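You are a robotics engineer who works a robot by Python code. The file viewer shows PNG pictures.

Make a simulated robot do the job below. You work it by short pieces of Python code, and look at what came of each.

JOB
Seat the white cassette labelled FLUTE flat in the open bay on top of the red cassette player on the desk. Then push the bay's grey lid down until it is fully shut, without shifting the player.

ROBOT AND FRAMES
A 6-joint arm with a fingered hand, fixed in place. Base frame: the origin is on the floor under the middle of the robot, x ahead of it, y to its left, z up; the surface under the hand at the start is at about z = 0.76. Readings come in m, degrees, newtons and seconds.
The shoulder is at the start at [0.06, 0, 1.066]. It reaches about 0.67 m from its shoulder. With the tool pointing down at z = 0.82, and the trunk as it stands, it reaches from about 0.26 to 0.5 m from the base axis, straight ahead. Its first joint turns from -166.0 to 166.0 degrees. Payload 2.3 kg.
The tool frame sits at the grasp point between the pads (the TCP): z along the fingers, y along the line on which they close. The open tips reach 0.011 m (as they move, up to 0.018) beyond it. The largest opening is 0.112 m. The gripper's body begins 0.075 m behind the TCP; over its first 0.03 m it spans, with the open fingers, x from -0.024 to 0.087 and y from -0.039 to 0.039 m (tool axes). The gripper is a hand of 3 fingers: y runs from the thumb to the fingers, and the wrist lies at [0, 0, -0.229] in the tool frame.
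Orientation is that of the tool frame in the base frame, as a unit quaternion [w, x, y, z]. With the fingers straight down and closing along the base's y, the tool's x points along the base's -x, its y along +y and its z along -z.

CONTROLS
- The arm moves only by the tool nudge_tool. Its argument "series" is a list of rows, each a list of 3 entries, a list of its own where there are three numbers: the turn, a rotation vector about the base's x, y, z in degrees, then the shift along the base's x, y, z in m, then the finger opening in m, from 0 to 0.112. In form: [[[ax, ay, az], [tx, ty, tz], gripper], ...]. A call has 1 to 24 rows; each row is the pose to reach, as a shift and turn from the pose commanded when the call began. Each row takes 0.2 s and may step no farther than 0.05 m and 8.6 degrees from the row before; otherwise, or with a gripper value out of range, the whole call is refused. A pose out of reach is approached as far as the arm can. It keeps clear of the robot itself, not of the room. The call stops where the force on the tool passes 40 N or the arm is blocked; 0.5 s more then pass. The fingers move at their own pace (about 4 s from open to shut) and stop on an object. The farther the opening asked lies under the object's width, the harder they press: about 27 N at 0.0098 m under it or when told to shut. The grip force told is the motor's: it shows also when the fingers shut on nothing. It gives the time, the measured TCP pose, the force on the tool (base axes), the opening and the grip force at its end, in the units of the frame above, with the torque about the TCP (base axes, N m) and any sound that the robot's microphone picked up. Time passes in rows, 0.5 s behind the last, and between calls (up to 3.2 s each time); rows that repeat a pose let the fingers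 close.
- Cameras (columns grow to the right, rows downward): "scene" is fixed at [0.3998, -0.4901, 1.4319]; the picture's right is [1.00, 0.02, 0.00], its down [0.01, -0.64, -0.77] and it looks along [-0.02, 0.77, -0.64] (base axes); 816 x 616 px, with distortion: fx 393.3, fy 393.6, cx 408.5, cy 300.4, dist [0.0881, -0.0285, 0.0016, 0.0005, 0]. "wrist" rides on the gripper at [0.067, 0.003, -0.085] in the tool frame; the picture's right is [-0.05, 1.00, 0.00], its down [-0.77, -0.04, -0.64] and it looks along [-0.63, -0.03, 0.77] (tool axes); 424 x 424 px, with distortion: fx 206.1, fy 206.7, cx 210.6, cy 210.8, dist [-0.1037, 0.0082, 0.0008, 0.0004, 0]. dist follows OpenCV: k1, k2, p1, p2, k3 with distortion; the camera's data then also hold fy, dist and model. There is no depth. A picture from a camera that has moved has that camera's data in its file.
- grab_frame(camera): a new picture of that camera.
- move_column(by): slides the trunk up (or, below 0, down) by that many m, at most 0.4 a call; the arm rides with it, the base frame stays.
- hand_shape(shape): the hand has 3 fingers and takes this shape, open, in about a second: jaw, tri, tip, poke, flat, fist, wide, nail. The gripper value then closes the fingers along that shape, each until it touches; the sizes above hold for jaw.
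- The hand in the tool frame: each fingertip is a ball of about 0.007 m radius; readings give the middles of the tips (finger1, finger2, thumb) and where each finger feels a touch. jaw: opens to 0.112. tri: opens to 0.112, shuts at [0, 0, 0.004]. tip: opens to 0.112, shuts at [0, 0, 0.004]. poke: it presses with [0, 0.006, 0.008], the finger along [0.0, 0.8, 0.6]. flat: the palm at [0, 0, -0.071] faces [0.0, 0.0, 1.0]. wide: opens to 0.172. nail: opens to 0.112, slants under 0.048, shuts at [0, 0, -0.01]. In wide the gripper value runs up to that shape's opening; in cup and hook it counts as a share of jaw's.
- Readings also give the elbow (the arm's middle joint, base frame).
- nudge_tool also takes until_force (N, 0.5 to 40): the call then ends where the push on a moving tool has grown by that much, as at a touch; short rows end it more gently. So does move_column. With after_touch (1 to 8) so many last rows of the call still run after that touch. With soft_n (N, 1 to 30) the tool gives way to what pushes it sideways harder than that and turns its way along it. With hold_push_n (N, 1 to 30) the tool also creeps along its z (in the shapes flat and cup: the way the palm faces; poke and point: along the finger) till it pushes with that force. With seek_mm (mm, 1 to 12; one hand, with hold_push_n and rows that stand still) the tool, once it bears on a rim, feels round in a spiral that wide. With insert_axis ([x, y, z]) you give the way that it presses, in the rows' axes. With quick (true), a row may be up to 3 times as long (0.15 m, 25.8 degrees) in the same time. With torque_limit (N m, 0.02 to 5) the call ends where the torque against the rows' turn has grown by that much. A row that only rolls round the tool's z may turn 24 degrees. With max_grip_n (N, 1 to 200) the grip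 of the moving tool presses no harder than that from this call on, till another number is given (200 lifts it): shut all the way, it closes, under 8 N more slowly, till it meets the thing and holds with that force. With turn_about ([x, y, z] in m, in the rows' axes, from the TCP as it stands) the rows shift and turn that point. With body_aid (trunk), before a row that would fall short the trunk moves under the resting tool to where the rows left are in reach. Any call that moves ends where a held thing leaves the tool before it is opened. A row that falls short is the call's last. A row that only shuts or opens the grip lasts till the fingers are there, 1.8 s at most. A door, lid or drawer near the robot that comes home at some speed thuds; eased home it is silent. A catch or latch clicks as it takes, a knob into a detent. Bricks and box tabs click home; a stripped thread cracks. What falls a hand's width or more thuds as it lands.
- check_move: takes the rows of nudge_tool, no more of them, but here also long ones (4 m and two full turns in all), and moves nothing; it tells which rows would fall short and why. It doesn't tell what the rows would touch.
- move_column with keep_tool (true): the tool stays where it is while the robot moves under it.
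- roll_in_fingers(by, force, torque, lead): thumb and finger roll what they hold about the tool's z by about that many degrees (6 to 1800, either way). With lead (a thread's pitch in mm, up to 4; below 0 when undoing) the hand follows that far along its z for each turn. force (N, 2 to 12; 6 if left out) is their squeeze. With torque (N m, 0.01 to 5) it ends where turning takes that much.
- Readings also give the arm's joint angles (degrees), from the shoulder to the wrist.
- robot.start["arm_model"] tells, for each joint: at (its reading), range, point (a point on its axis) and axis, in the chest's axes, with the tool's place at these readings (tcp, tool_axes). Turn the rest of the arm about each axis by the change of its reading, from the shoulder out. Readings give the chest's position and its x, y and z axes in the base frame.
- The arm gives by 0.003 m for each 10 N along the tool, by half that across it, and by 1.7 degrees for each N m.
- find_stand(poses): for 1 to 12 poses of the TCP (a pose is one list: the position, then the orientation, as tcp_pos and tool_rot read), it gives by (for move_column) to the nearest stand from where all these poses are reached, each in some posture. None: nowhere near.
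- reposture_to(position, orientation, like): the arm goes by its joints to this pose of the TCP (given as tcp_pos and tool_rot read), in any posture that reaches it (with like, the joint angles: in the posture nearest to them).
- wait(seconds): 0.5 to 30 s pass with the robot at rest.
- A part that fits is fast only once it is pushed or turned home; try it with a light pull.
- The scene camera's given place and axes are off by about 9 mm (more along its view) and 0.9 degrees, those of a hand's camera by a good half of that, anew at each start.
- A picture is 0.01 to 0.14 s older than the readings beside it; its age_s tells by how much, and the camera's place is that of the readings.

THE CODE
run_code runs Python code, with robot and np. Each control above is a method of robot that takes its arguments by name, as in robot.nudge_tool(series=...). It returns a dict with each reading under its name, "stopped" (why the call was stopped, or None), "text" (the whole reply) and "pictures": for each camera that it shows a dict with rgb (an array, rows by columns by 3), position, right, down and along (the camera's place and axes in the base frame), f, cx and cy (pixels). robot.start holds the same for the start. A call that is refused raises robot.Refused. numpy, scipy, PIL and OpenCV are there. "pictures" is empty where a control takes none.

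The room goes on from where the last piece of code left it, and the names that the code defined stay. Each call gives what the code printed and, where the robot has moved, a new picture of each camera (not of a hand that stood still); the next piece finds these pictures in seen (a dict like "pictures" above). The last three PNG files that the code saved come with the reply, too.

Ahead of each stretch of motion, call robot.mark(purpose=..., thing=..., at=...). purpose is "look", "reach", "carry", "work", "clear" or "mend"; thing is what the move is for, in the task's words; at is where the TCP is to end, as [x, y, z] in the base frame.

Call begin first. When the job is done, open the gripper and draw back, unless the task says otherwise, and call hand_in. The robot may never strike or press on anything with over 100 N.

Request:
begin()

```text
The code runs in /workdir/runs/start0.
time_s: 0.0
tcp_pos: [0.2436, -0.0988, 1.1555]
tool_rot: [0.001, -0.001, 1.0, -0.001]
force: [0.0, -0.3, 0.4]
ft_torque: [-0.03, -0.04, 0.01]
width: 0.112
gripper_force: 0.1
shape: jaw
fingertips: [[0.0104, 0.062, 0.0045], [-0.0099, 0.0626, 0.0047], [-0.0002, -0.0635, 0.0039]]
joint angles: [28.2, -3.8, 0.0, 77.9, -50.0, 134.4, -168.1]
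elbow: [0.0725, -0.0061, 1.2939]
trunk travel left (down, up): [-0.421, 0.169]
chest position: [-0.0003, 0.001, 1.0668]
chest axes: [[1.0, 0.0, 0.0009], [0.0, 1.0, -0.0009], [-0.0009, 0.0009, 1.0]]
at 0 s; pictures: scene, wrist
```

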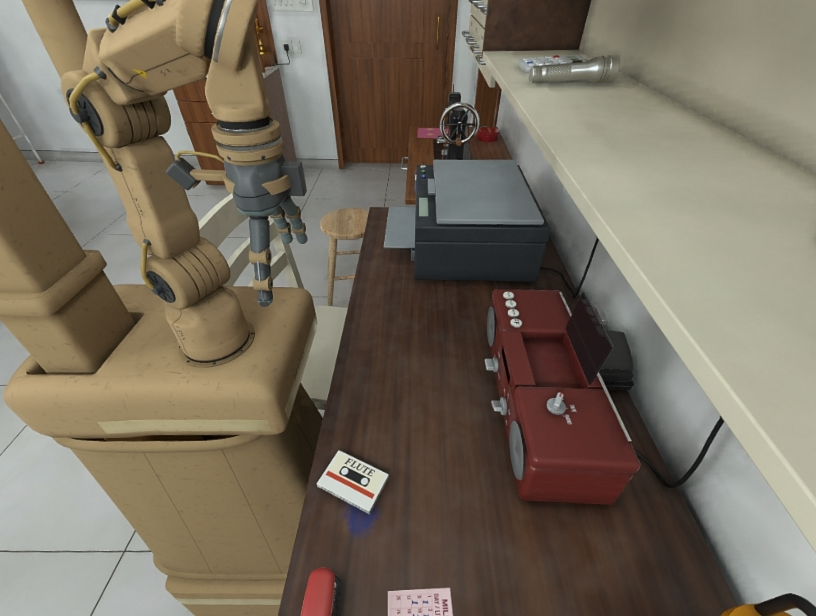

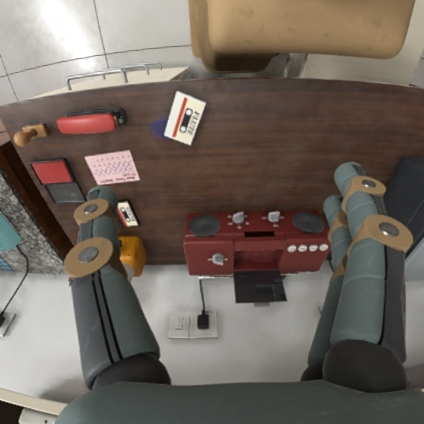

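```python
import cv2, json
from PIL import Image
print({k:v for k,v in robot.start.items() if k not in('pictures','text')})
P0=robot.start['pictures']
for k,p in P0.items():
    print(k,{a:b for a,b in p.items() if a!='rgb'})
def crop(p,box,s,name):
    im=Image.fromarray(p['rgb']).crop(box); im=im.resize((im.width*s,im.height*s),Image.BICUBIC); im.save(name)
crop(P0['scene'],(460,270,660,520),5,'a.png')
crop(P0['scene'],(300,430,410,540),8,'b.png')
crop(P0['wrist'],(140,70,340,320),5,'c.png')
```

```text
{'stopped': None, 'time_s': 0.0, 'tcp_pos': [0.2436, -0.0988, 1.1555], 'tool_rot': [0.001, -0.001, 1.0, -0.001], 'force': [0.0, -0.3, 0.4], 'ft_torque': [-0.03, -0.04, 0.01], 'width': 0.112, 'gripper_force': 0.1, 'shape': 'jaw', 'fingertips': [[0.0104, 0.062, 0.0045], [-0.0099, 0.0626, 0.0047], [-0.0002, -0.0635, 0.0039]], 'joint angles': [28.2, -3.8, 0.0, 77.9, -50.0, 134.4, -168.1], 'elbow': [0.0725, -0.0061, 1.2939], 'trunk travel left (down, up)': [-0.421, 0.169], 'chest position': [-0.0003, 0.001, 1.0668], 'chest axes': [[1.0, 0.0, 0.0009], [0.0, 1.0, -0.0009], [-0.0009, 0.0009, 1.0]], 'arm_model': {'at': [28.16, -3.82, 0.0, 77.87, -49.98, 134.44, -168.14], 'range': [[-164.0, 164.0], [-84.0, 118.0], [0.0, 0.0], [2.0, 147.0], [-164.0, 164.0], [-164.0, 164.0], [-172.0, 172.0]], 'point': [[0.0608, -0.0009, -0.1412], [0.0609, -0.001, 0.0001], [0.0569, 0.0011, 0.0685], [0.0741, -0.0081, 0.2303], [0.1241, -0.0349, 0.2777], [0.2459, -0.1001, 0.317], [0.2458, -0.1001, 0.247]], 'axis': [[-0.0009, 0.0009, -1.0], [0.4719, 0.8817, 0.0004], [0.0, 0.0, 0.0], [0.4719, 0.8817, 0.0004], [0.8479, -0.454, 0.2737], [0.847, 0.1785, -0.5007], [-0.0008, 0.0009, -1.0]], 'slides': [False, False, False, False, False, False, False], 'tcp': [0.2457, -0.0999, 0.0883], 'tool_axes': [[-1.0, -0.0001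, 0.0008], [-0.0001, 1.0, 0.0009], [-0.0008, 0.0009, -1.0]]}}
scene {'position': array([ 0.3998, -0.4901,  1.4319]), 'right': array([0.9997, 0.0224, 0.    ]), 'down': array([ 0.0143, -0.6361, -0.7715]), 'along': array([-0.0173,  0.7713, -0.6362]), 'f': 393.3, 'cx': 408.5, 'cy': 300.4, 'fy': 393.6, 'dist': array([ 0.0881, -0.0285,  0.0016,  0.0005,  0.    ]), 'model': 'radial', 'age_s': 0.04}
wrist {'position': array([ 0.177 , -0.0936,  1.2392]), 'right': array([ 0.0466,  0.9989, -0.0023]), 'down': array([ 0.771 , -0.0345,  0.6359]), 'along': array([ 0.6352, -0.0313, -0.7717]), 'f': 206.1, 'cx': 210.6, 'cy': 210.8, 'fy': 206.7, 'dist': array([-0.1037,  0.0082,  0.0008,  0.0004,  0.    ]), 'model': 'radial', 'age_s': 0.027}
at 0 s; pictures: a.png, b.png, c.png
```

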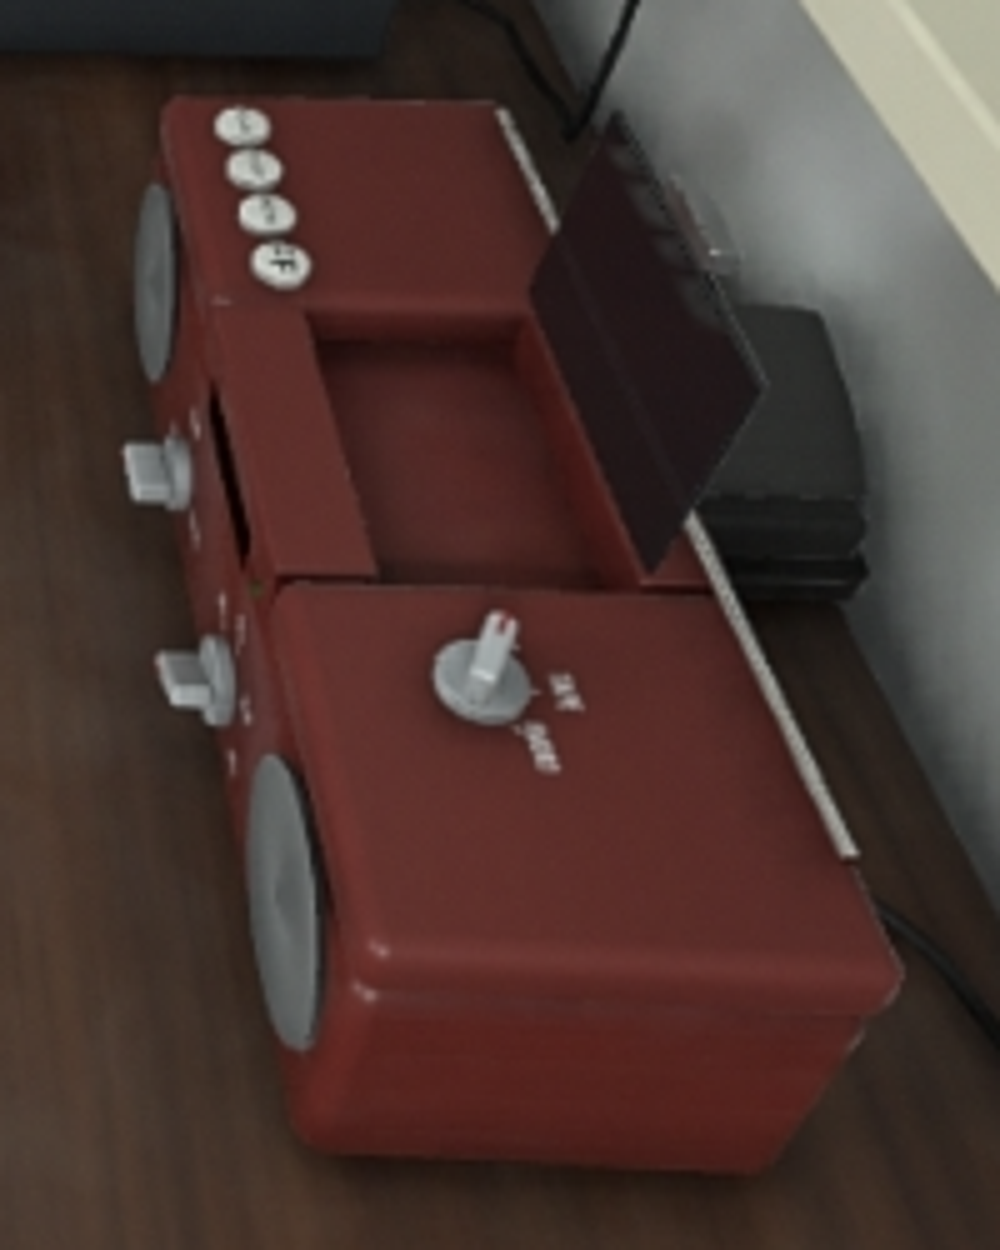

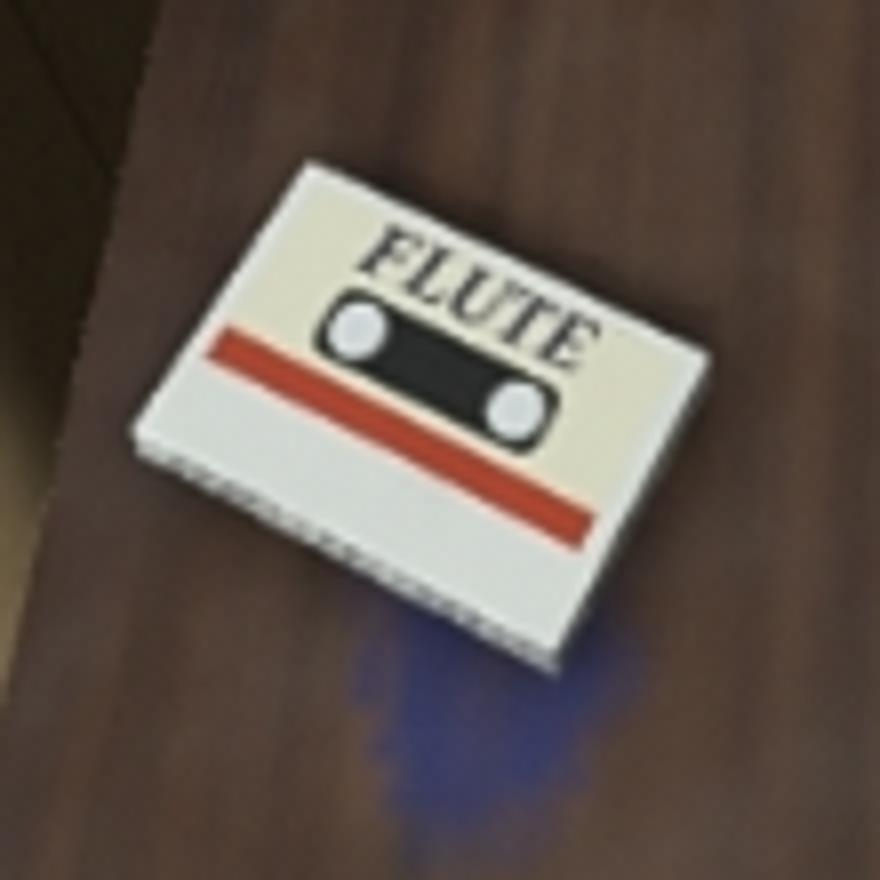

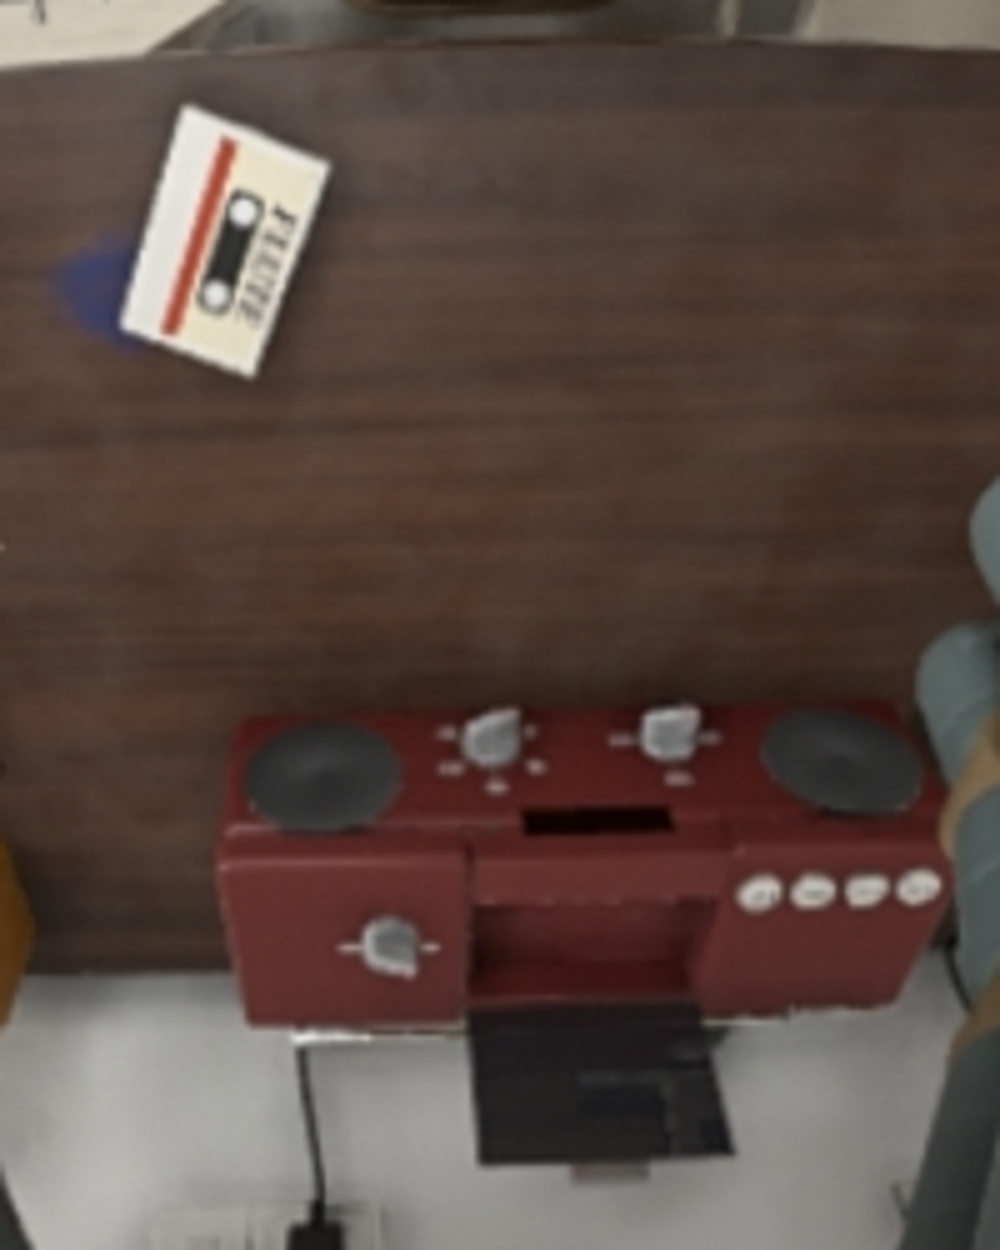

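```python
from scipy.spatial.transform import Rotation as Rot
def K(p): return np.array([[p['f'],0,p['cx']],[0,p['fy'],p['cy']],[0,0,1]])
def Rm(p): return np.array([p['right'],p['down'],p['along']]).T
def ray(p,uv):
    n=cv2.undistortPointsIter(np.array([[uv]],float),K(p),np.array(p['dist']),None,None,(3,100,1e-9))[0,0]
    d=Rm(p)@np.array([n[0],n[1],1]); return np.array(p['position']),d/np.linalg.norm(d)
def onz(p,uv,z):
    o,d=ray(p,uv); return o+d*(z-o[2])/d[2]
def proj(p,X):
    X=np.atleast_2d(X).astype(float); c=(X-p['position'])@Rm(p)
    return cv2.projectPoints(c,np.zeros(3),np.zeros(3),K(p),np.array(p['dist']))[0][:,0]
def tri(*obs):
    A=np.zeros((3,3));b=np.zeros(3);rs=[ray(p,uv) for p,uv in obs]
    for o,d in rs:
        M=np.eye(3)-np.outer(d,d);A+=M;b+=M@o
    X=np.linalg.solve(A,b)
    return X,[np.linalg.norm(np.cross(X-o,d)) for o,d in rs]
def uc(box,s,x,y): return (box[0]+(x+.5)/s-.5,box[1]+(y+.5)/s-.5)
np.set_printoptions(precision=4,suppress=True)
S=P0['scene'];W=P0['wrist']
A=lambda x,y:uc((460,270),5,x,y);B=lambda x,y:uc((300,430),8,x,y);C=lambda x,y:uc((140,70),5,x,y)
pairs={'cTL':(B(310,160),C(331,162)),'cTR':(B(712,353),C(253,379)),'cBR':(B(556,655),C(120,326)),'cBL':(B(131,430),C(186,104)),
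'bayFL(+y)':(A(305,312),C(716,900)),'bayFR':(A(376,577),C(472,905)),'bayBL':(A(530,315),C(695,1000)),'bayBR':(A(640,583),C(470,1005)),
'lidL':(A(617,112),C(735,1155)),'lidR':(A(768,382),C(479,1164)),'b1':(A(243,125),C(918,887)),'b4':(A(281,264),C(759,892)),'knob':(A(482,682),C(390,943)),
'topFR':(A(372,950),C(228,862)),'botFR':(A(305,1145),C(238,718)),'spk':(A(285,900),C(322,776)),'spk2':(A(157,283),C(842,762)),'tab':(A(700,215),C(612,1175))}
for k,(a,b) in pairs.items():
    print(k,*tri((S,a),(W,b)))
for k in ['cTL','cTR','cBR','cBL']:
    print(k,onz(S,pairs[k][0],.772),onz(W,pairs[k][1],.772))
```

```text
cTL [ 0.2663 -0.1097  0.7701] [np.float64(0.0012338855764588092), np.float64(0.001233885576458766)]
cTR [ 0.3595 -0.1521  0.7718] [np.float64(0.0015495012198188877), np.float64(0.0015495012198189029)]
cBR [ 0.3319 -0.2111  0.7688] [np.float64(0.0011163156516659429), np.float64(0.0011163156516659457)]
cBL [ 0.2396 -0.1683  0.7689] [np.float64(0.0021169706717716775), np.float64(0.0021169706717717334)]
bayFL(+y) [0.608  0.0777 0.8875] [np.float64(0.00028728042016791804), np.float64(0.000287280420167992)]
bayFR [ 0.6056 -0.0522  0.8873] [np.float64(0.00032653442349949005), np.float64(0.0003265344234994432)]
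bayBL [0.6951 0.0801 0.8886] [np.float64(0.002164412777503176), np.float64(0.0021644127775032633)]
bayBR [ 0.6929 -0.0516  0.8891] [np.float64(0.0006752783540863814), np.float64(0.0006752783540861784)]
lidL [0.7015 0.0822 0.9845] [np.float64(0.0008061180758627525), np.float64(0.0008061180758625607)]
lidR [ 0.7035 -0.0522  0.9836] [np.float64(0.002055025707124387), np.float64(0.0020550257071242184)]
b1 [0.6013 0.1864 0.8925] [np.float64(0.0015497453823431616), np.float64(0.0015497453823430827)]
b4 [0.6018 0.1001 0.8902] [np.float64(0.001407834492751315), np.float64(0.001407834492751136)]
knob [ 0.6278 -0.0966  0.8929] [np.float64(0.00029512349307161506), np.float64(0.0002951234930714539)]
topFR [ 0.5769 -0.1795  0.8773] [np.float64(0.00015241214026692087), np.float64(0.00015241214026707456)]
botFR [ 0.5752 -0.1837  0.7638] [np.float64(0.0006502295107593963), np.float64(0.0006502295107595248)]
spk [ 0.5707 -0.1315  0.8206] [np.float64(0.00038570735517294), np.float64(0.0003857073551728583)]
spk2 [0.5698 0.1588 0.8255] [np.float64(6.303024636025366e-05), np.float64(6.30302463601985e-05)]
tab [0.7053 0.0168 0.9914] [np.float64(0.0018744836139910634), np.float64(0.0018744836139907765)]
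cTL [ 0.2657 -0.1115  0.772 ] [ 0.267  -0.1089  0.772 ]
cTR [ 0.3583 -0.1533  0.772 ] [ 0.3607 -0.1513  0.772 ]
cBR [ 0.3314 -0.2131  0.772 ] [ 0.3318 -0.2097  0.772 ]
cBL [ 0.2385 -0.1709  0.772 ] [ 0.241  -0.1668  0.772 ]
at 0 s; pictures: none, as the robot has not moved
```

```python
crop(W,(0,0,424,424),3,'a.png')
crop(S,(408,0,816,616),2,'b.png')
crop(S,(140,90,340,320),5,'c.png')
def onplane(p,uv,ax,v):
    o,d=ray(p,uv); return o+d*(v-o[ax])/d[ax]
print(onplane(S,A(515,345),1,0.080),onplane(S,A(515,345),0,0.695),onplane(S,A(603,585),0,0.693))
print(onplane(W,C(580,962),0,0.694),onplane(W,C(580,1002),0,0.694))
print(onplane(S,B(556,655),1,-.2111),onplane(S,B(557,674),1,-.2111))
def quat(R): 
    q=Rot.from_matrix(R).as_quat(); return [q[3],q[0],q[1],q[2]]
def mat(q): return Rot.from_quat([q[1],q[2],q[3],q[0]]).as_matrix()
R0=np.diag([-1.,1,-1])
def Ry(a): return Rot.from_euler('y',a,degrees=True).as_matrix()
def Rz(a): return Rot.from_euler('z',a,degrees=True).as_matrix()
def Rx(a): return Rot.from_euler('x',a,degrees=True).as_matrix()
for x in (0.62,0.635,0.65):
  for t in (30,33,36,39,42,45):
    r=robot.find_stand(poses=[[x,0.014,0.88]+quat(Ry(-t)@R0)])
    print(x,t,r['text'][:150].replace('\n',' '))
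```

```text
[0.6933 0.08   0.8692] [0.695  0.0833 0.866 ] [ 0.693  -0.0332  0.8637]
[0.694  0.0177 0.8612] [0.694  0.0132 0.8896]
[ 0.3309 -0.2111  0.7672] [ 0.3306 -0.2111  0.7589]
0.62 30 by: None
0.62 33 by: None
0.62 36 by: None
0.62 39 by: 0.0
0.62 42 by: 0.0
0.62 45 by: 0.0
0.635 30 by: None
0.635 33 by: None
0.635 36 by: None
0.635 39 by: None
0.635 42 by: None
0.635 45 by: 0.0
0.65 30 by: None
0.65 33 by: None
0.65 36 by: None
0.65 39 by: None
0.65 42 by: None
0.65 45 by: None
at 0 s; pictures: scene, wrist, a.png, b.png, c.png
```

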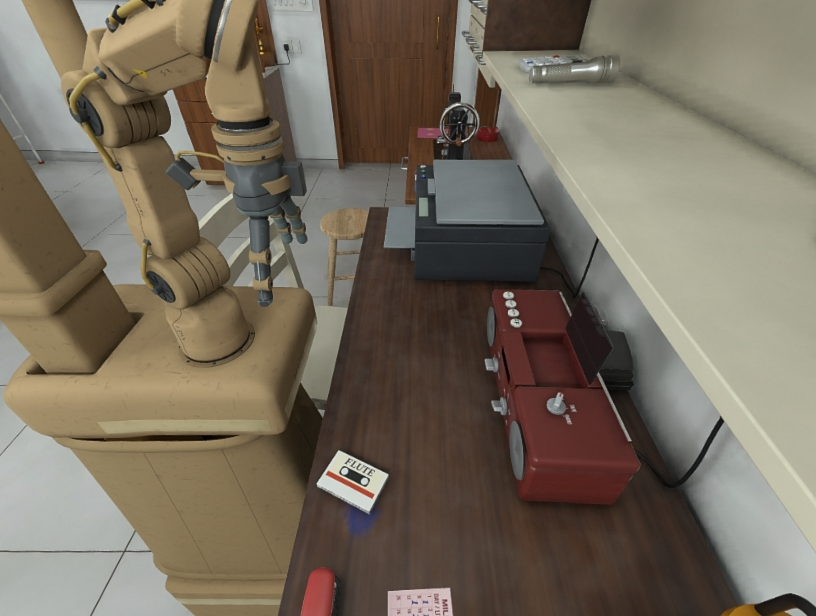

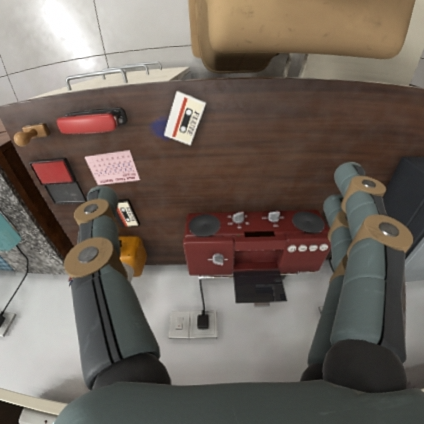

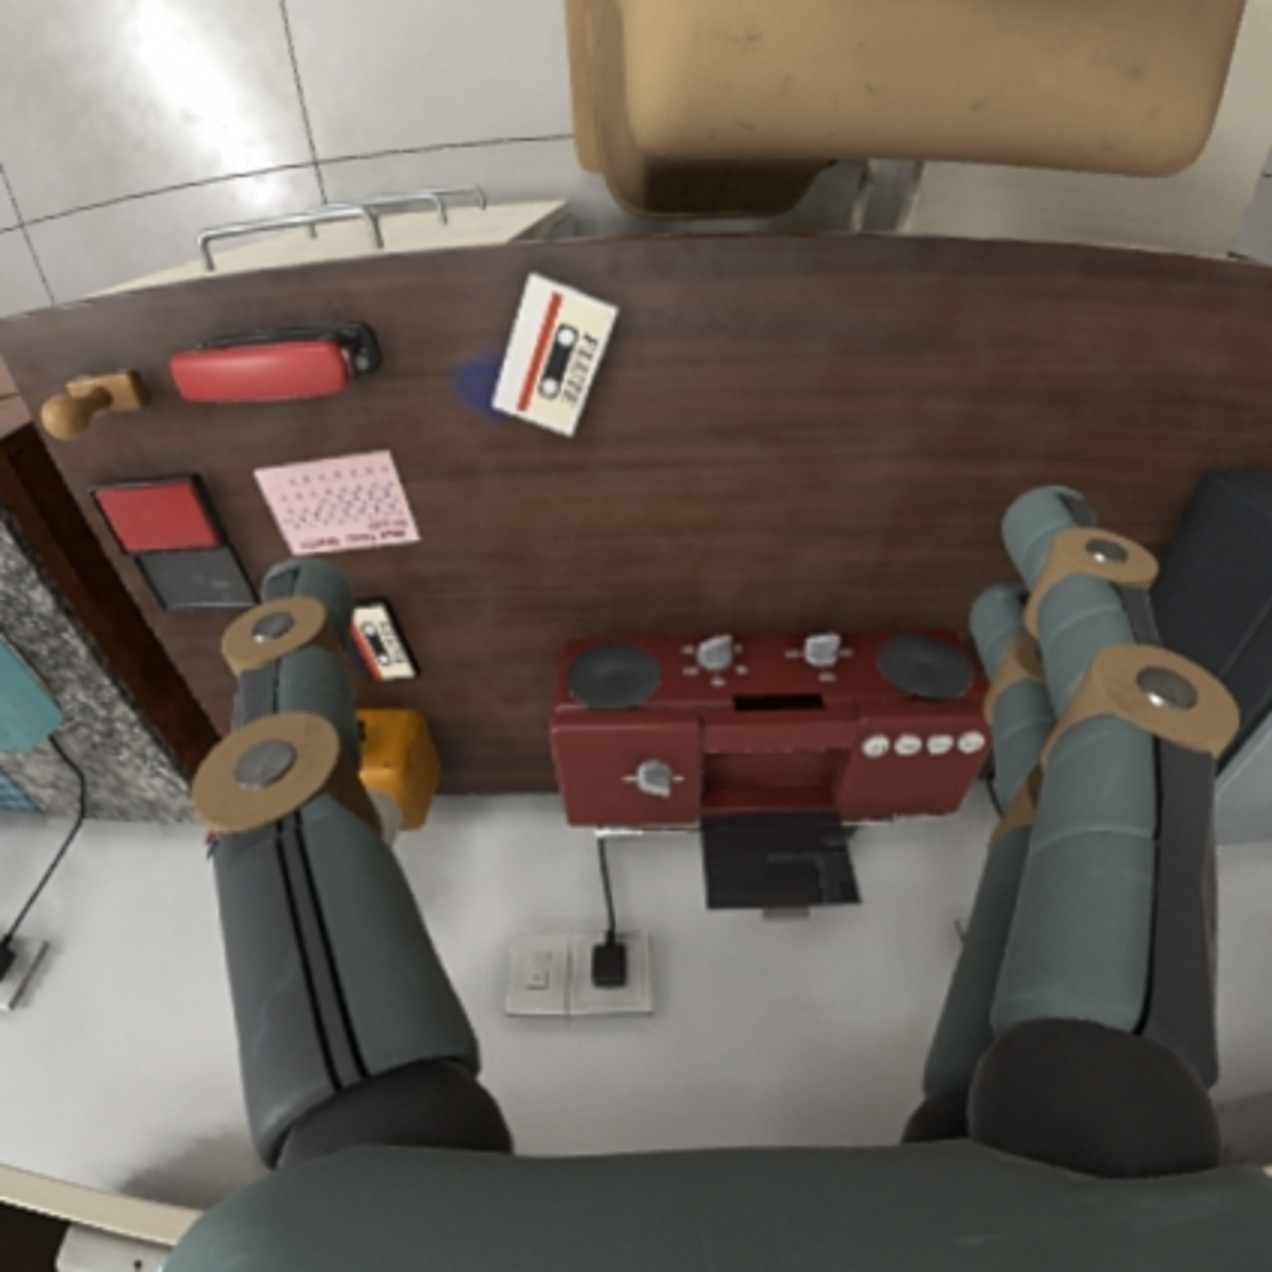

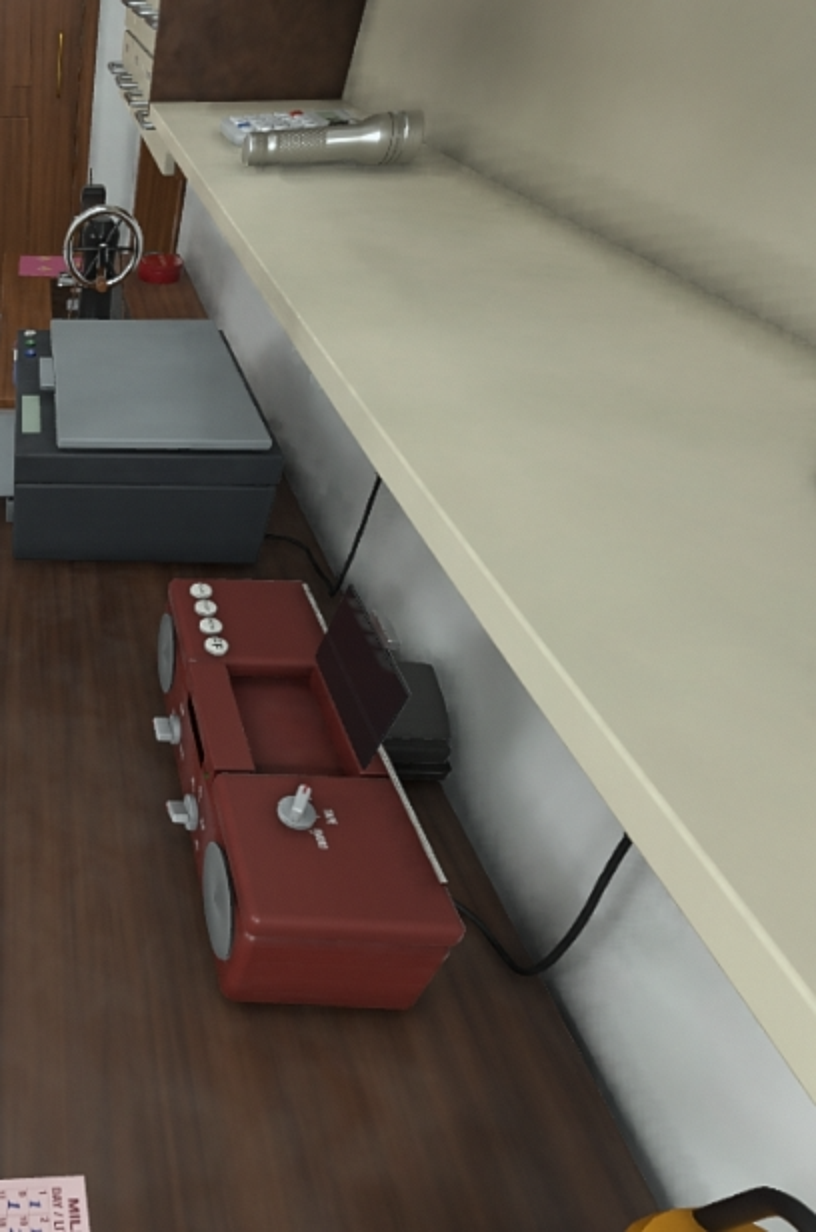

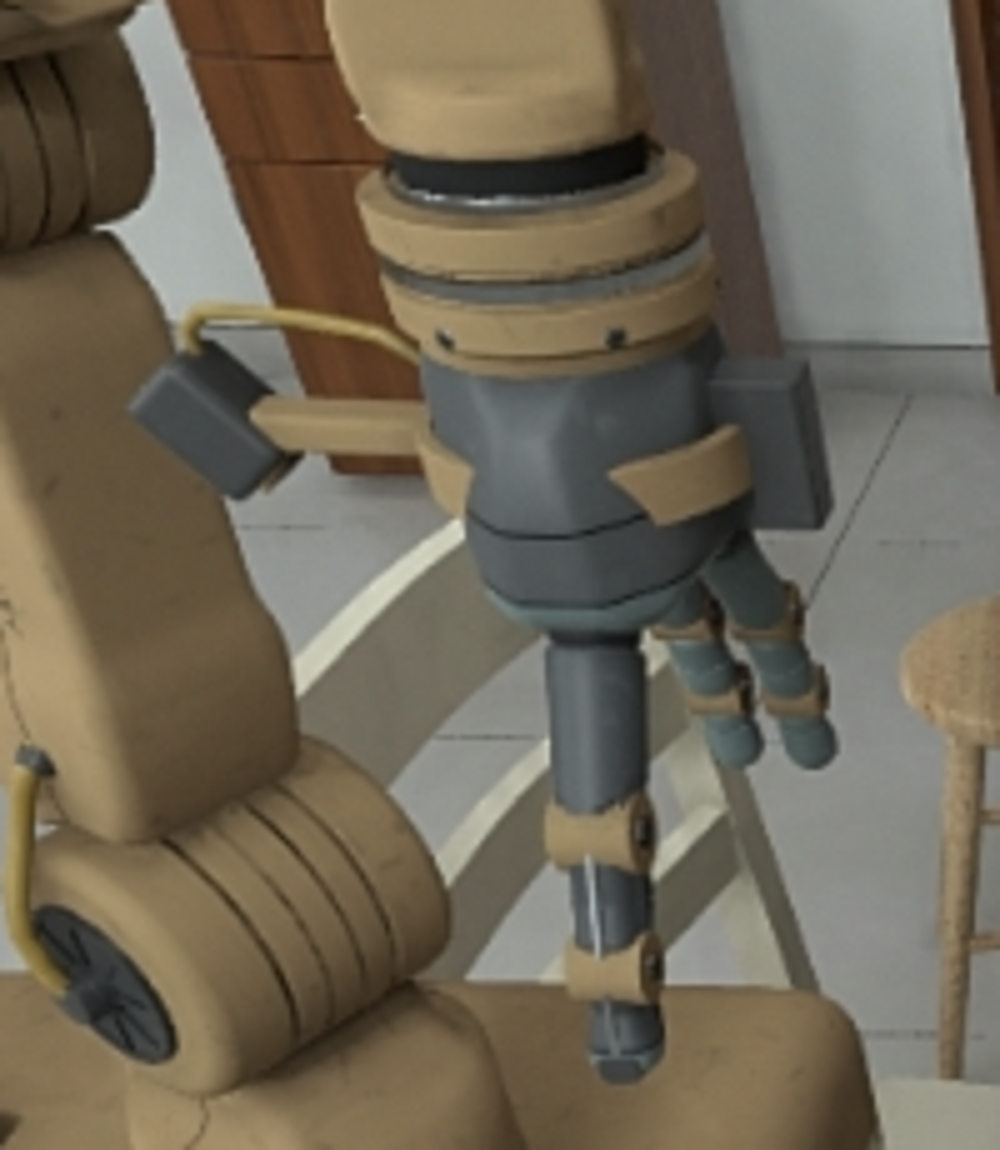

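```python
am=robot.start['arm_model']
ch=np.array(robot.start['chest position'])
def fk(q,dz=0,full=False):
    T=np.eye(4);pts=[]
    for i in range(7):
        a=np.array(am['axis'][i]);p=np.array(am['point'][i])
        pts.append(T[:3,:3]@p+T[:3,3]+ch+[0,0,dz])
        if np.linalg.norm(a)<.5: continue
        R=Rot.from_rotvec(a/np.linalg.norm(a)*np.radians(q[i]-am['at'][i])).as_matrix()
        M=np.eye(4);M[:3,:3]=R;M[:3,3]=p-R@p;T=T@M
    P=T[:3,:3]@am['tcp']+T[:3,3]+ch+[0,0,dz];R=T[:3,:3]@np.array(am['tool_axes']).T
    return (P,R,pts) if full else (P,R)
for e in (2,10,20,30,40,50,60,70):
    q=list(am['at']);q[3]=e
    P,R,pts=fk(q,full=True);print(e,np.linalg.norm(pts[5]-pts[1]))
cur={'p':np.array(robot.start['tcp_pos']),'R':mat(robot.start['tool_rot'])}
def row(p,R,g): return [list(map(float,Rot.from_matrix(R@cur['R'].T).as_rotvec(degrees=True))),list(map(float,np.array(p)-cur['p'])),float(g)]
for x,t in ((.63,36),(.63,33),(.645,42),(.645,39),(.645,35)):
    r=robot.check_move(series=[row([.45,0,1.0],Ry(-t/2)@R0,.112),row([x,.014,.88],Ry(-t)@R0,.112)]);print(x,t,r['text'])
for x,t in ((.71,80),(.72,80),(.73,80),(.74,80)):
    r=robot.check_move(series=[row([.45,0,1.0],Ry(-t/2)@R0,.112),row([x,.014,1.0],Ry(-t)@R0,.112)]);print(x,t,r['text'])
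# shelf edge
for x in (.55,.58,.6,.62): print(x,onplane(S,(700,392),0,x),onplane(W,(30,407),0,x))
```

```text
2 0.44087696630028045
10 0.44346040768985934
20 0.4436557256147215
30 0.44047976050306475
40 0.433956797355742
50 0.42413672464325947
60 0.4110946767473217
70 0.39493050063039403
0.63 36 every row is in reach
fingertips at the last pose, as now bent (base frame): [[0.626, 0.076, 0.869], [0.642, 0.076, 0.881], [0.633, -0.049, 0.876]]
0.63 33 would fall short: row 2 (row 2: the arm is stretched; short by 0.006 m and 0.0 degrees; no clear posture reaches the last pose from here; it does with the tool turned by [0.0, -15.0, 0.0] degrees about the base axes; with body_aid the robot looks for a place from which the rows are in reach)
fingertips at the last pose, as now bent (base frame): [[0.625, 0.076, 0.87], [0.642, 0.076, 0.88], [0.633, -0.049, 0.876]]
0.645 42 every row is in reach
fingertips at the last pose, as now bent (base frame): [[0.642, 0.076, 0.869], [0.657, 0.076, 0.882], [0.649, -0.049, 0.876]]
0.645 39 every row is in reach
fingertips at the last pose, as now bent (base frame): [[0.641, 0.076, 0.869], [0.657, 0.076, 0.882], [0.649, -0.049, 0.876]]
0.645 35 would fall short: row 2 (row 2: the arm is stretched; short by 0.02 m and 1.0 degrees; no clear posture reaches the last pose from here; it does with the tool turned by [0.0, -30.0, 0.0] degrees about the base axes; with body_aid the robot looks for a place from which the rows are in reach)
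fingertips at the last pose, as now bent (base frame): [[0.641, 0.076, 0.869], [0.657, 0.076, 0.881], [0.648, -0.049, 0.876]]
0.71 80 every row is in reach
fingertips at the last pose, as now bent (base frame): [[0.714, 0.076, 0.988], [0.718, 0.076, 1.008], [0.715, -0.049, 0.998]]
0.72 80 every row is in reach
fingertips at the last pose, as now bent (base frame): [[0.724, 0.076, 0.988], [0.728, 0.076, 1.008], [0.725, -0.049, 0.998]]
0.73 80 would fall short: row 2 (row 2: the arm is stretched; short by 0.004 m and 1.0 degrees; no clear posture reaches the last pose from here; with body_aid the robot looks for a place from which the rows are in reach)
fingertips at the last pose, as now bent (base frame): [[0.734, 0.076, 0.988], [0.738, 0.076, 1.008], [0.735, -0.049, 0.998]]
0.74 80 would fall short: row 2 (row 2: the arm is stretched; short by 0.017 m and 2.0 degrees; no clear posture reaches the last pose from here; with body_aid the robot looks for a place from which the rows are in reach)
fingertips at the last pose, as now bent (base frame): [[0.744, 0.076, 0.988], [0.748, 0.076, 1.008], [0.745, -0.049, 0.998]]
0.55 [ 0.55   -0.351   1.2578] [ 0.55   -0.3879  1.2405]
0.58 [ 0.58   -0.3232  1.223 ] [ 0.58   -0.4116  1.2406]
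0.6 [ 0.6    -0.3046  1.1998] [ 0.6    -0.4273  1.2407]
0.62 [ 0.62   -0.2861  1.1767] [ 0.62   -0.4431  1.2408]
at 0 s; pictures: scene, wrist
```

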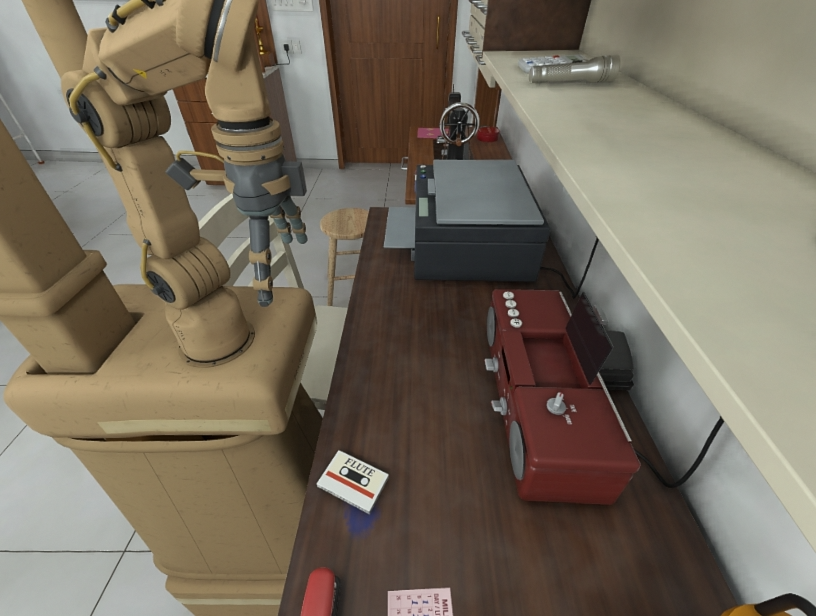

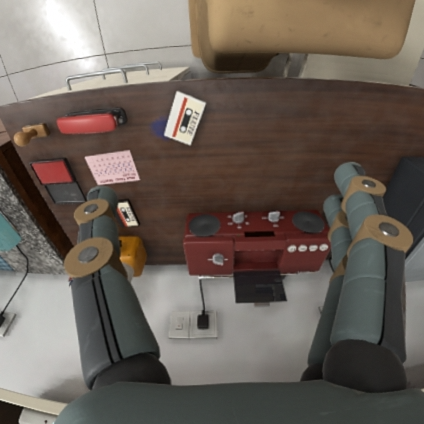

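```python
from scipy.optimize import least_squares
from scipy.spatial.transform import Slerp
def ik(p,R,q0,dz=0):
    idx=[0,1,3,4,5,6]
    def f(x):
        q=np.zeros(7);q[idx]=x;P,Q=fk(q,dz)
        return np.r_[(P-p)*100,Rot.from_matrix(Q@R.T).as_rotvec()*20]
    s=least_squares(f,np.array(q0,float)[idx]);q=np.zeros(7);q[idx]=s.x;return q,np.linalg.norm(s.fun)
R1=np.diag([1.,-1,-1])   # tool down, camera ahead
th=np.array([-0.0002,-0.058,0.006]);f2=np.array([-0.0099,0.057,0.0066])
gm=(th+f2)/2;u=(f2-th)/np.linalg.norm(f2-th)
Ral=Rot.align_vectors([[0,1,0]],[u])[0].as_matrix()
def gpose(c,yaw,tilt=45,roll=0):
    R=Rz(yaw)@Rx(roll)@Ry(-tilt)@R1@Ral
    return np.array(c)-R@gm,R
def ease(n,a=.25):
    t=(np.arange(n)+.5)/n;v=np.minimum(1,np.minimum(t,1-t)/a);s=np.cumsum(v);return s/s[-1]
def path(p0,Ra,p1,Rb,n,ctrl=None,a=.25):
    sl=Slerp([0,1],Rot.from_matrix([Ra,Rb]));out=[]
    pts=[np.array(p0)]+[np.array(c) for c in (ctrl or [])]+[np.array(p1)]
    for s in ease(n,a):
        q=pts
        while len(q)>1:q=[(1-s)*x+s*y for x,y in zip(q[:-1],q[1:])]
        out.append((q[0],sl(min(s,1)).as_matrix()))
    return out
def sim(pa,q,dz=0,every=3):
    for i,(p,R) in enumerate(pa):
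        q,e=ik(p,R,q,dz)
        if i%every==0 or i==len(pa)-1: print(i,np.round(q,0),round(e,3),p,'wrist',p-R[:,2]*.229)
    return q
cc=np.array([0.2993,-0.1603,0.767])
pp,Rp=gpose(cc+[0,0,.06],65.4)
pa=path(cur['p'],cur['R'],pp,Rp,21,ctrl=[pp+[0,0,.15]])
q=sim(pa,am['at'])
print(robot.check_move(series=[row(p,R,.112) for p,R in pa])['text'])
pb,Rb=gpose([.648,.014,.93],0)
pa2=path(pp,Rp,pb,Rb,20,ctrl=[pp+[0,0,.15],pb+[-.12,0,.03]])
q=sim(pa2,q)
q=sim(path(pb,Rb,pb-[0,0,.06],Rb,4),q)
```

```text
0 [  29.   -4.    0.   79.  -49.  134. -167.] 0.0 [ 0.2443 -0.0996  1.1534] wrist [ 0.2444 -0.1002  1.3824]
3 [  32.    1.    0.   82.  -42.  126. -157.] 0.0 [ 0.2538 -0.1103  1.1227] wrist [ 0.2619 -0.1281  1.3509]
6 [  39.   12.    0.   86.  -30.  114. -139.] 0.0 [ 0.2701 -0.1286  1.0623] wrist [ 0.2851 -0.1831  1.2842]
9 [  45.   25.    0.   88.  -18.  105. -123.] 0.0 [ 0.2833 -0.1435  1.0003] wrist [ 0.2919 -0.2351  1.21  ]
12 [  51.   38.    0.   88.   -7.   96. -109.] 0.0 [ 0.2925 -0.1538  0.9398] wrist [ 0.2816 -0.2759  1.1333]
15 [ 57.  50.   0.  88.   5.  88. -98.] 0.0 [ 0.2977 -0.1597  0.8808] wrist [ 0.2571 -0.301   1.0564]
18 [ 60.  58.   0.  88.  13.  82. -91.] 0.0 [ 0.2989 -0.1611  0.8423] wrist [ 0.235  -0.3076  1.0063]
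20 [ 61.  59.   0.  88.  15.  81. -90.] 0.0 [ 0.299  -0.1611  0.835 ] wrist [ 0.2305 -0.3079  0.9969]
every row is in reach
fingertips at the last pose, as now bent (base frame): [[0.361, -0.174, 0.842], [0.357, -0.187, 0.827], [0.243, -0.136, 0.827]]
0 [ 61.  58.   0.  89.  15.  81. -90.] 0.0 [ 0.299  -0.1611  0.838 ] wrist [ 0.2294 -0.3073  0.9999]
3 [ 61.  48.   0.  98.  20.  79. -86.] 0.0 [ 0.3064 -0.1556  0.8775] wrist [ 0.2205 -0.2929  1.0394]
6 [ 53.  32.   0. 111.  35.  70. -72.] 0.0 [ 0.3515 -0.1233  0.9291] wrist [ 0.2377 -0.2385  1.091 ]
9 [ 35.  25.   0. 116.  57.  51. -52.] 0.0 [ 0.4281 -0.0736  0.954 ] wrist [ 0.2911 -0.1601  1.1159]
12 [ 14.  31.   0. 104.  71.  27. -24.] 0.0 [ 0.519  -0.0239  0.9574] wrist [ 0.3661 -0.0771  1.1193]
15 [ 1. 48.  0. 75. 20. 16. 51.] 0.0 [0.6054 0.0084 0.947 ] wrist [ 0.4445 -0.0101  1.1089]
18 [ -2.  61.   0.  50. -10.  27.  82.] 0.0 [0.6447 0.0139 0.9386] wrist [0.4828 0.0139 1.1005]
19 [ -2.  62.   0.  48. -12.  28.  83.] 0.0 [0.6471 0.014  0.938 ] wrist [0.4852 0.0151 1.0999]
0 [ -2.  64.   0.  49. -11.  26.  84.] 0.0 [0.6471 0.014  0.928 ] wrist [0.4852 0.0151 1.0899]
3 [ -2.  70.   0.  48. -11.  19.  88.] 0.0 [0.6471 0.014  0.878 ] wrist [0.4852 0.0151 1.0399]
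at 0 s; pictures: scene, wrist
```

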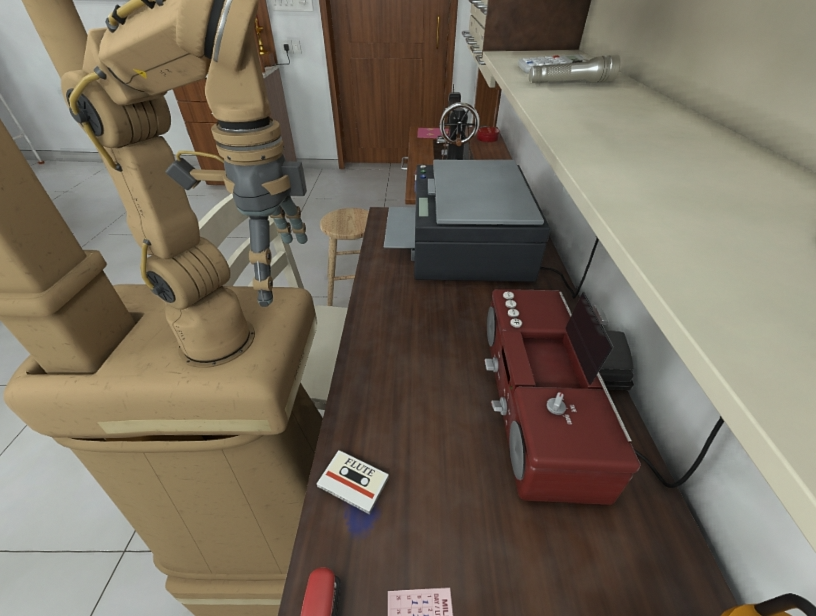

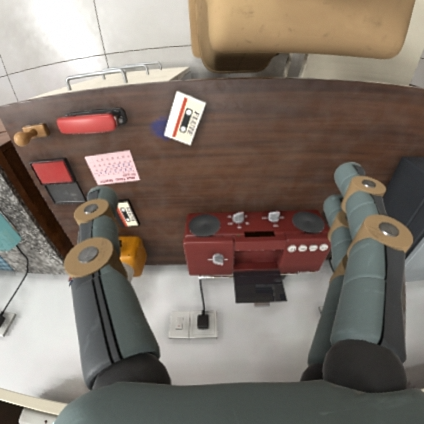

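```python
log=[]
def go(pa,g,**kw):
    gs=g if hasattr(g,'__len__') else [g]*len(pa)
    r=robot.nudge_tool(series=[row(p,R,x) for (p,R),x in zip(pa,gs)],**kw)
    if r['stopped'] or kw.get('hold_push_n') or kw.get('soft_n'):
        cur['p']=np.array(r['tcp_pos']);cur['R']=mat(r['tool_rot'])
    else: cur['p'],cur['R']=np.array(pa[-1][0]),pa[-1][1]
    log.append(r);print(r['text']);print('aim',pa[-1][0],'tips',tips(r));return r
def tips(r): return np.array(r['tcp_pos'])+np.array(r['fingertips'])@mat(r['tool_rot']).T
pp,Rp=gpose(cc+[0,0,.04],65.4)
robot.mark(purpose='reach',thing='white cassette labelled FLUTE',at=list(map(float,gpose(cc,65.4)[0])))
r=go(path(cur['p'],cur['R'],pp,Rp,20,ctrl=[pp+[0,0,.15]]),.112)
```

```text
time_s: 4.3
tcp_pos: [0.3008, -0.1614, 0.8158]
tool_rot: [-0.191, 0.755, 0.53, 0.334]
force: [-0.1, -0.3, 0.0]
ft_torque: [0.0, -0.04, 0.0]
width: 0.112
gripper_force: 0.0
shape: jaw
fingertips: [[0.0104, 0.062, 0.0045], [-0.0099, 0.0626, 0.0047], [-0.0002, -0.0635, 0.0039]]
joint angles: [60.8, 63.6, 0.0, 85.3, 16.1, 79.4, -90.7]
elbow: [0.1697, -0.1912, 1.1426]
joints allow a turn about the tool's z of: [260.0, -80.0]
trunk travel left (down, up): [-0.421, 0.169]
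chest position: [-0.0005, 0.0007, 1.0657]
chest axes: [[1.0, 0.0, 0.0006], [0.0, 1.0, 0.0], [-0.0006, 0.0, 1.0]]
aim [ 0.299  -0.1611  0.815 ] tips [[ 0.362  -0.1741  0.8241]
 [ 0.3582 -0.1879  0.8096]
 [ 0.243  -0.1359  0.8087]]
at 4 s; pictures: scene, wrist
```

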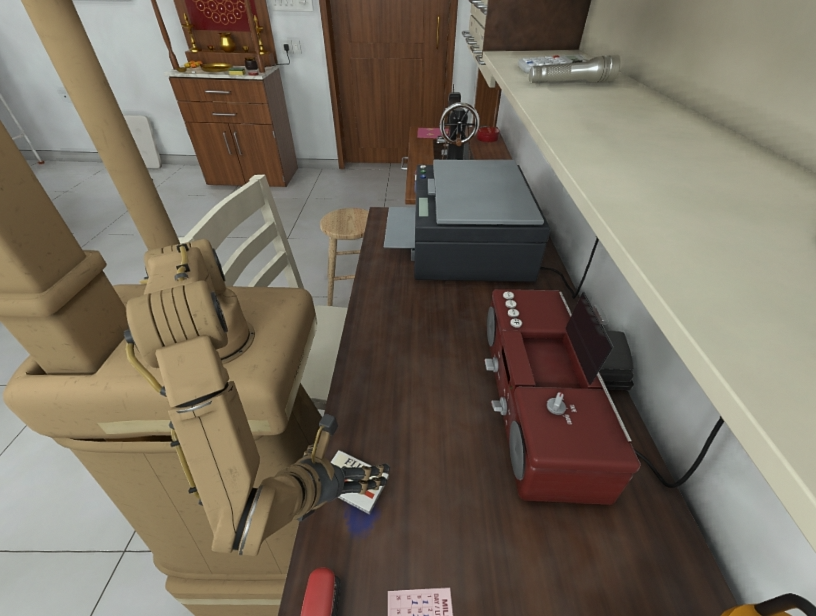

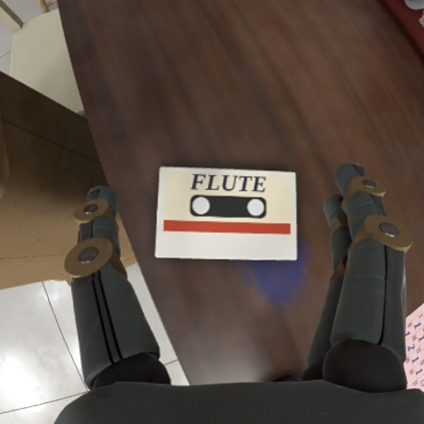

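```python
W1=seen['wrist'];S1=seen['scene'];r1=r
print({a:b for a,b in W1.items() if a!='rgb'})
def overlay(p,box,s,name,pts=(),balls=(),polys=(),gamma=1):
    im=np.array(Image.fromarray(p['rgb']).crop(box).resize(((box[2]-box[0])*s,(box[3]-box[1])*s),Image.BICUBIC))
    if gamma!=1: im=(255*(im/255.)**gamma).astype(np.uint8)
    to=lambda uv:((np.array(uv)-box[:2]+.5)*s-.5)
    for X in pts: cv2.circle(im,tuple(int(round(v)) for v in to(proj(p,X)[0])),2,(0,255,0),-1)
    for X in balls:
        d=X-p['position'];d/=np.linalg.norm(d);a=np.cross(d,[.3,.5,.8]);a/=np.linalg.norm(a);b=np.cross(d,a)
        c=np.array([X+.007*(a*np.cos(t)+b*np.sin(t)) for t in np.linspace(0,6.283,40)])
        cv2.polylines(im,[np.round(to(proj(p,c))).astype(np.int32)],True,(0,255,0),1)
    for pl in polys:
        pl=np.array(pl);c=np.vstack([np.linspace(pl[i],pl[(i+1)%len(pl)],12) for i in range(len(pl))])
        cv2.polylines(im,[np.round(to(proj(p,c))).astype(np.int32)],True,(0,255,255),1)
    Image.fromarray(im).save(name)
overlay(W1,(145,150,315,275),7,'a.png')
overlay(W1,(300,145,400,255),8,'b.png',balls=tips(r))
overlay(W1,(55,165,145,255),8,'c.png',balls=tips(r))
```

```text
{'position': array([ 0.2907, -0.1708,  0.9217]), 'right': array([ 0.9191, -0.3926,  0.0319]), 'down': array([-0.3879, -0.9163, -0.0997]), 'along': array([ 0.0683,  0.0792, -0.9945]), 'f': 206.1, 'cx': 210.6, 'cy': 210.8, 'fy': 206.7, 'dist': array([-0.1037,  0.0082,  0.0008,  0.0004,  0.    ]), 'model': 'radial', 'age_s': 0.038}
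at 4 s; pictures: a.png, b.png, c.png
```

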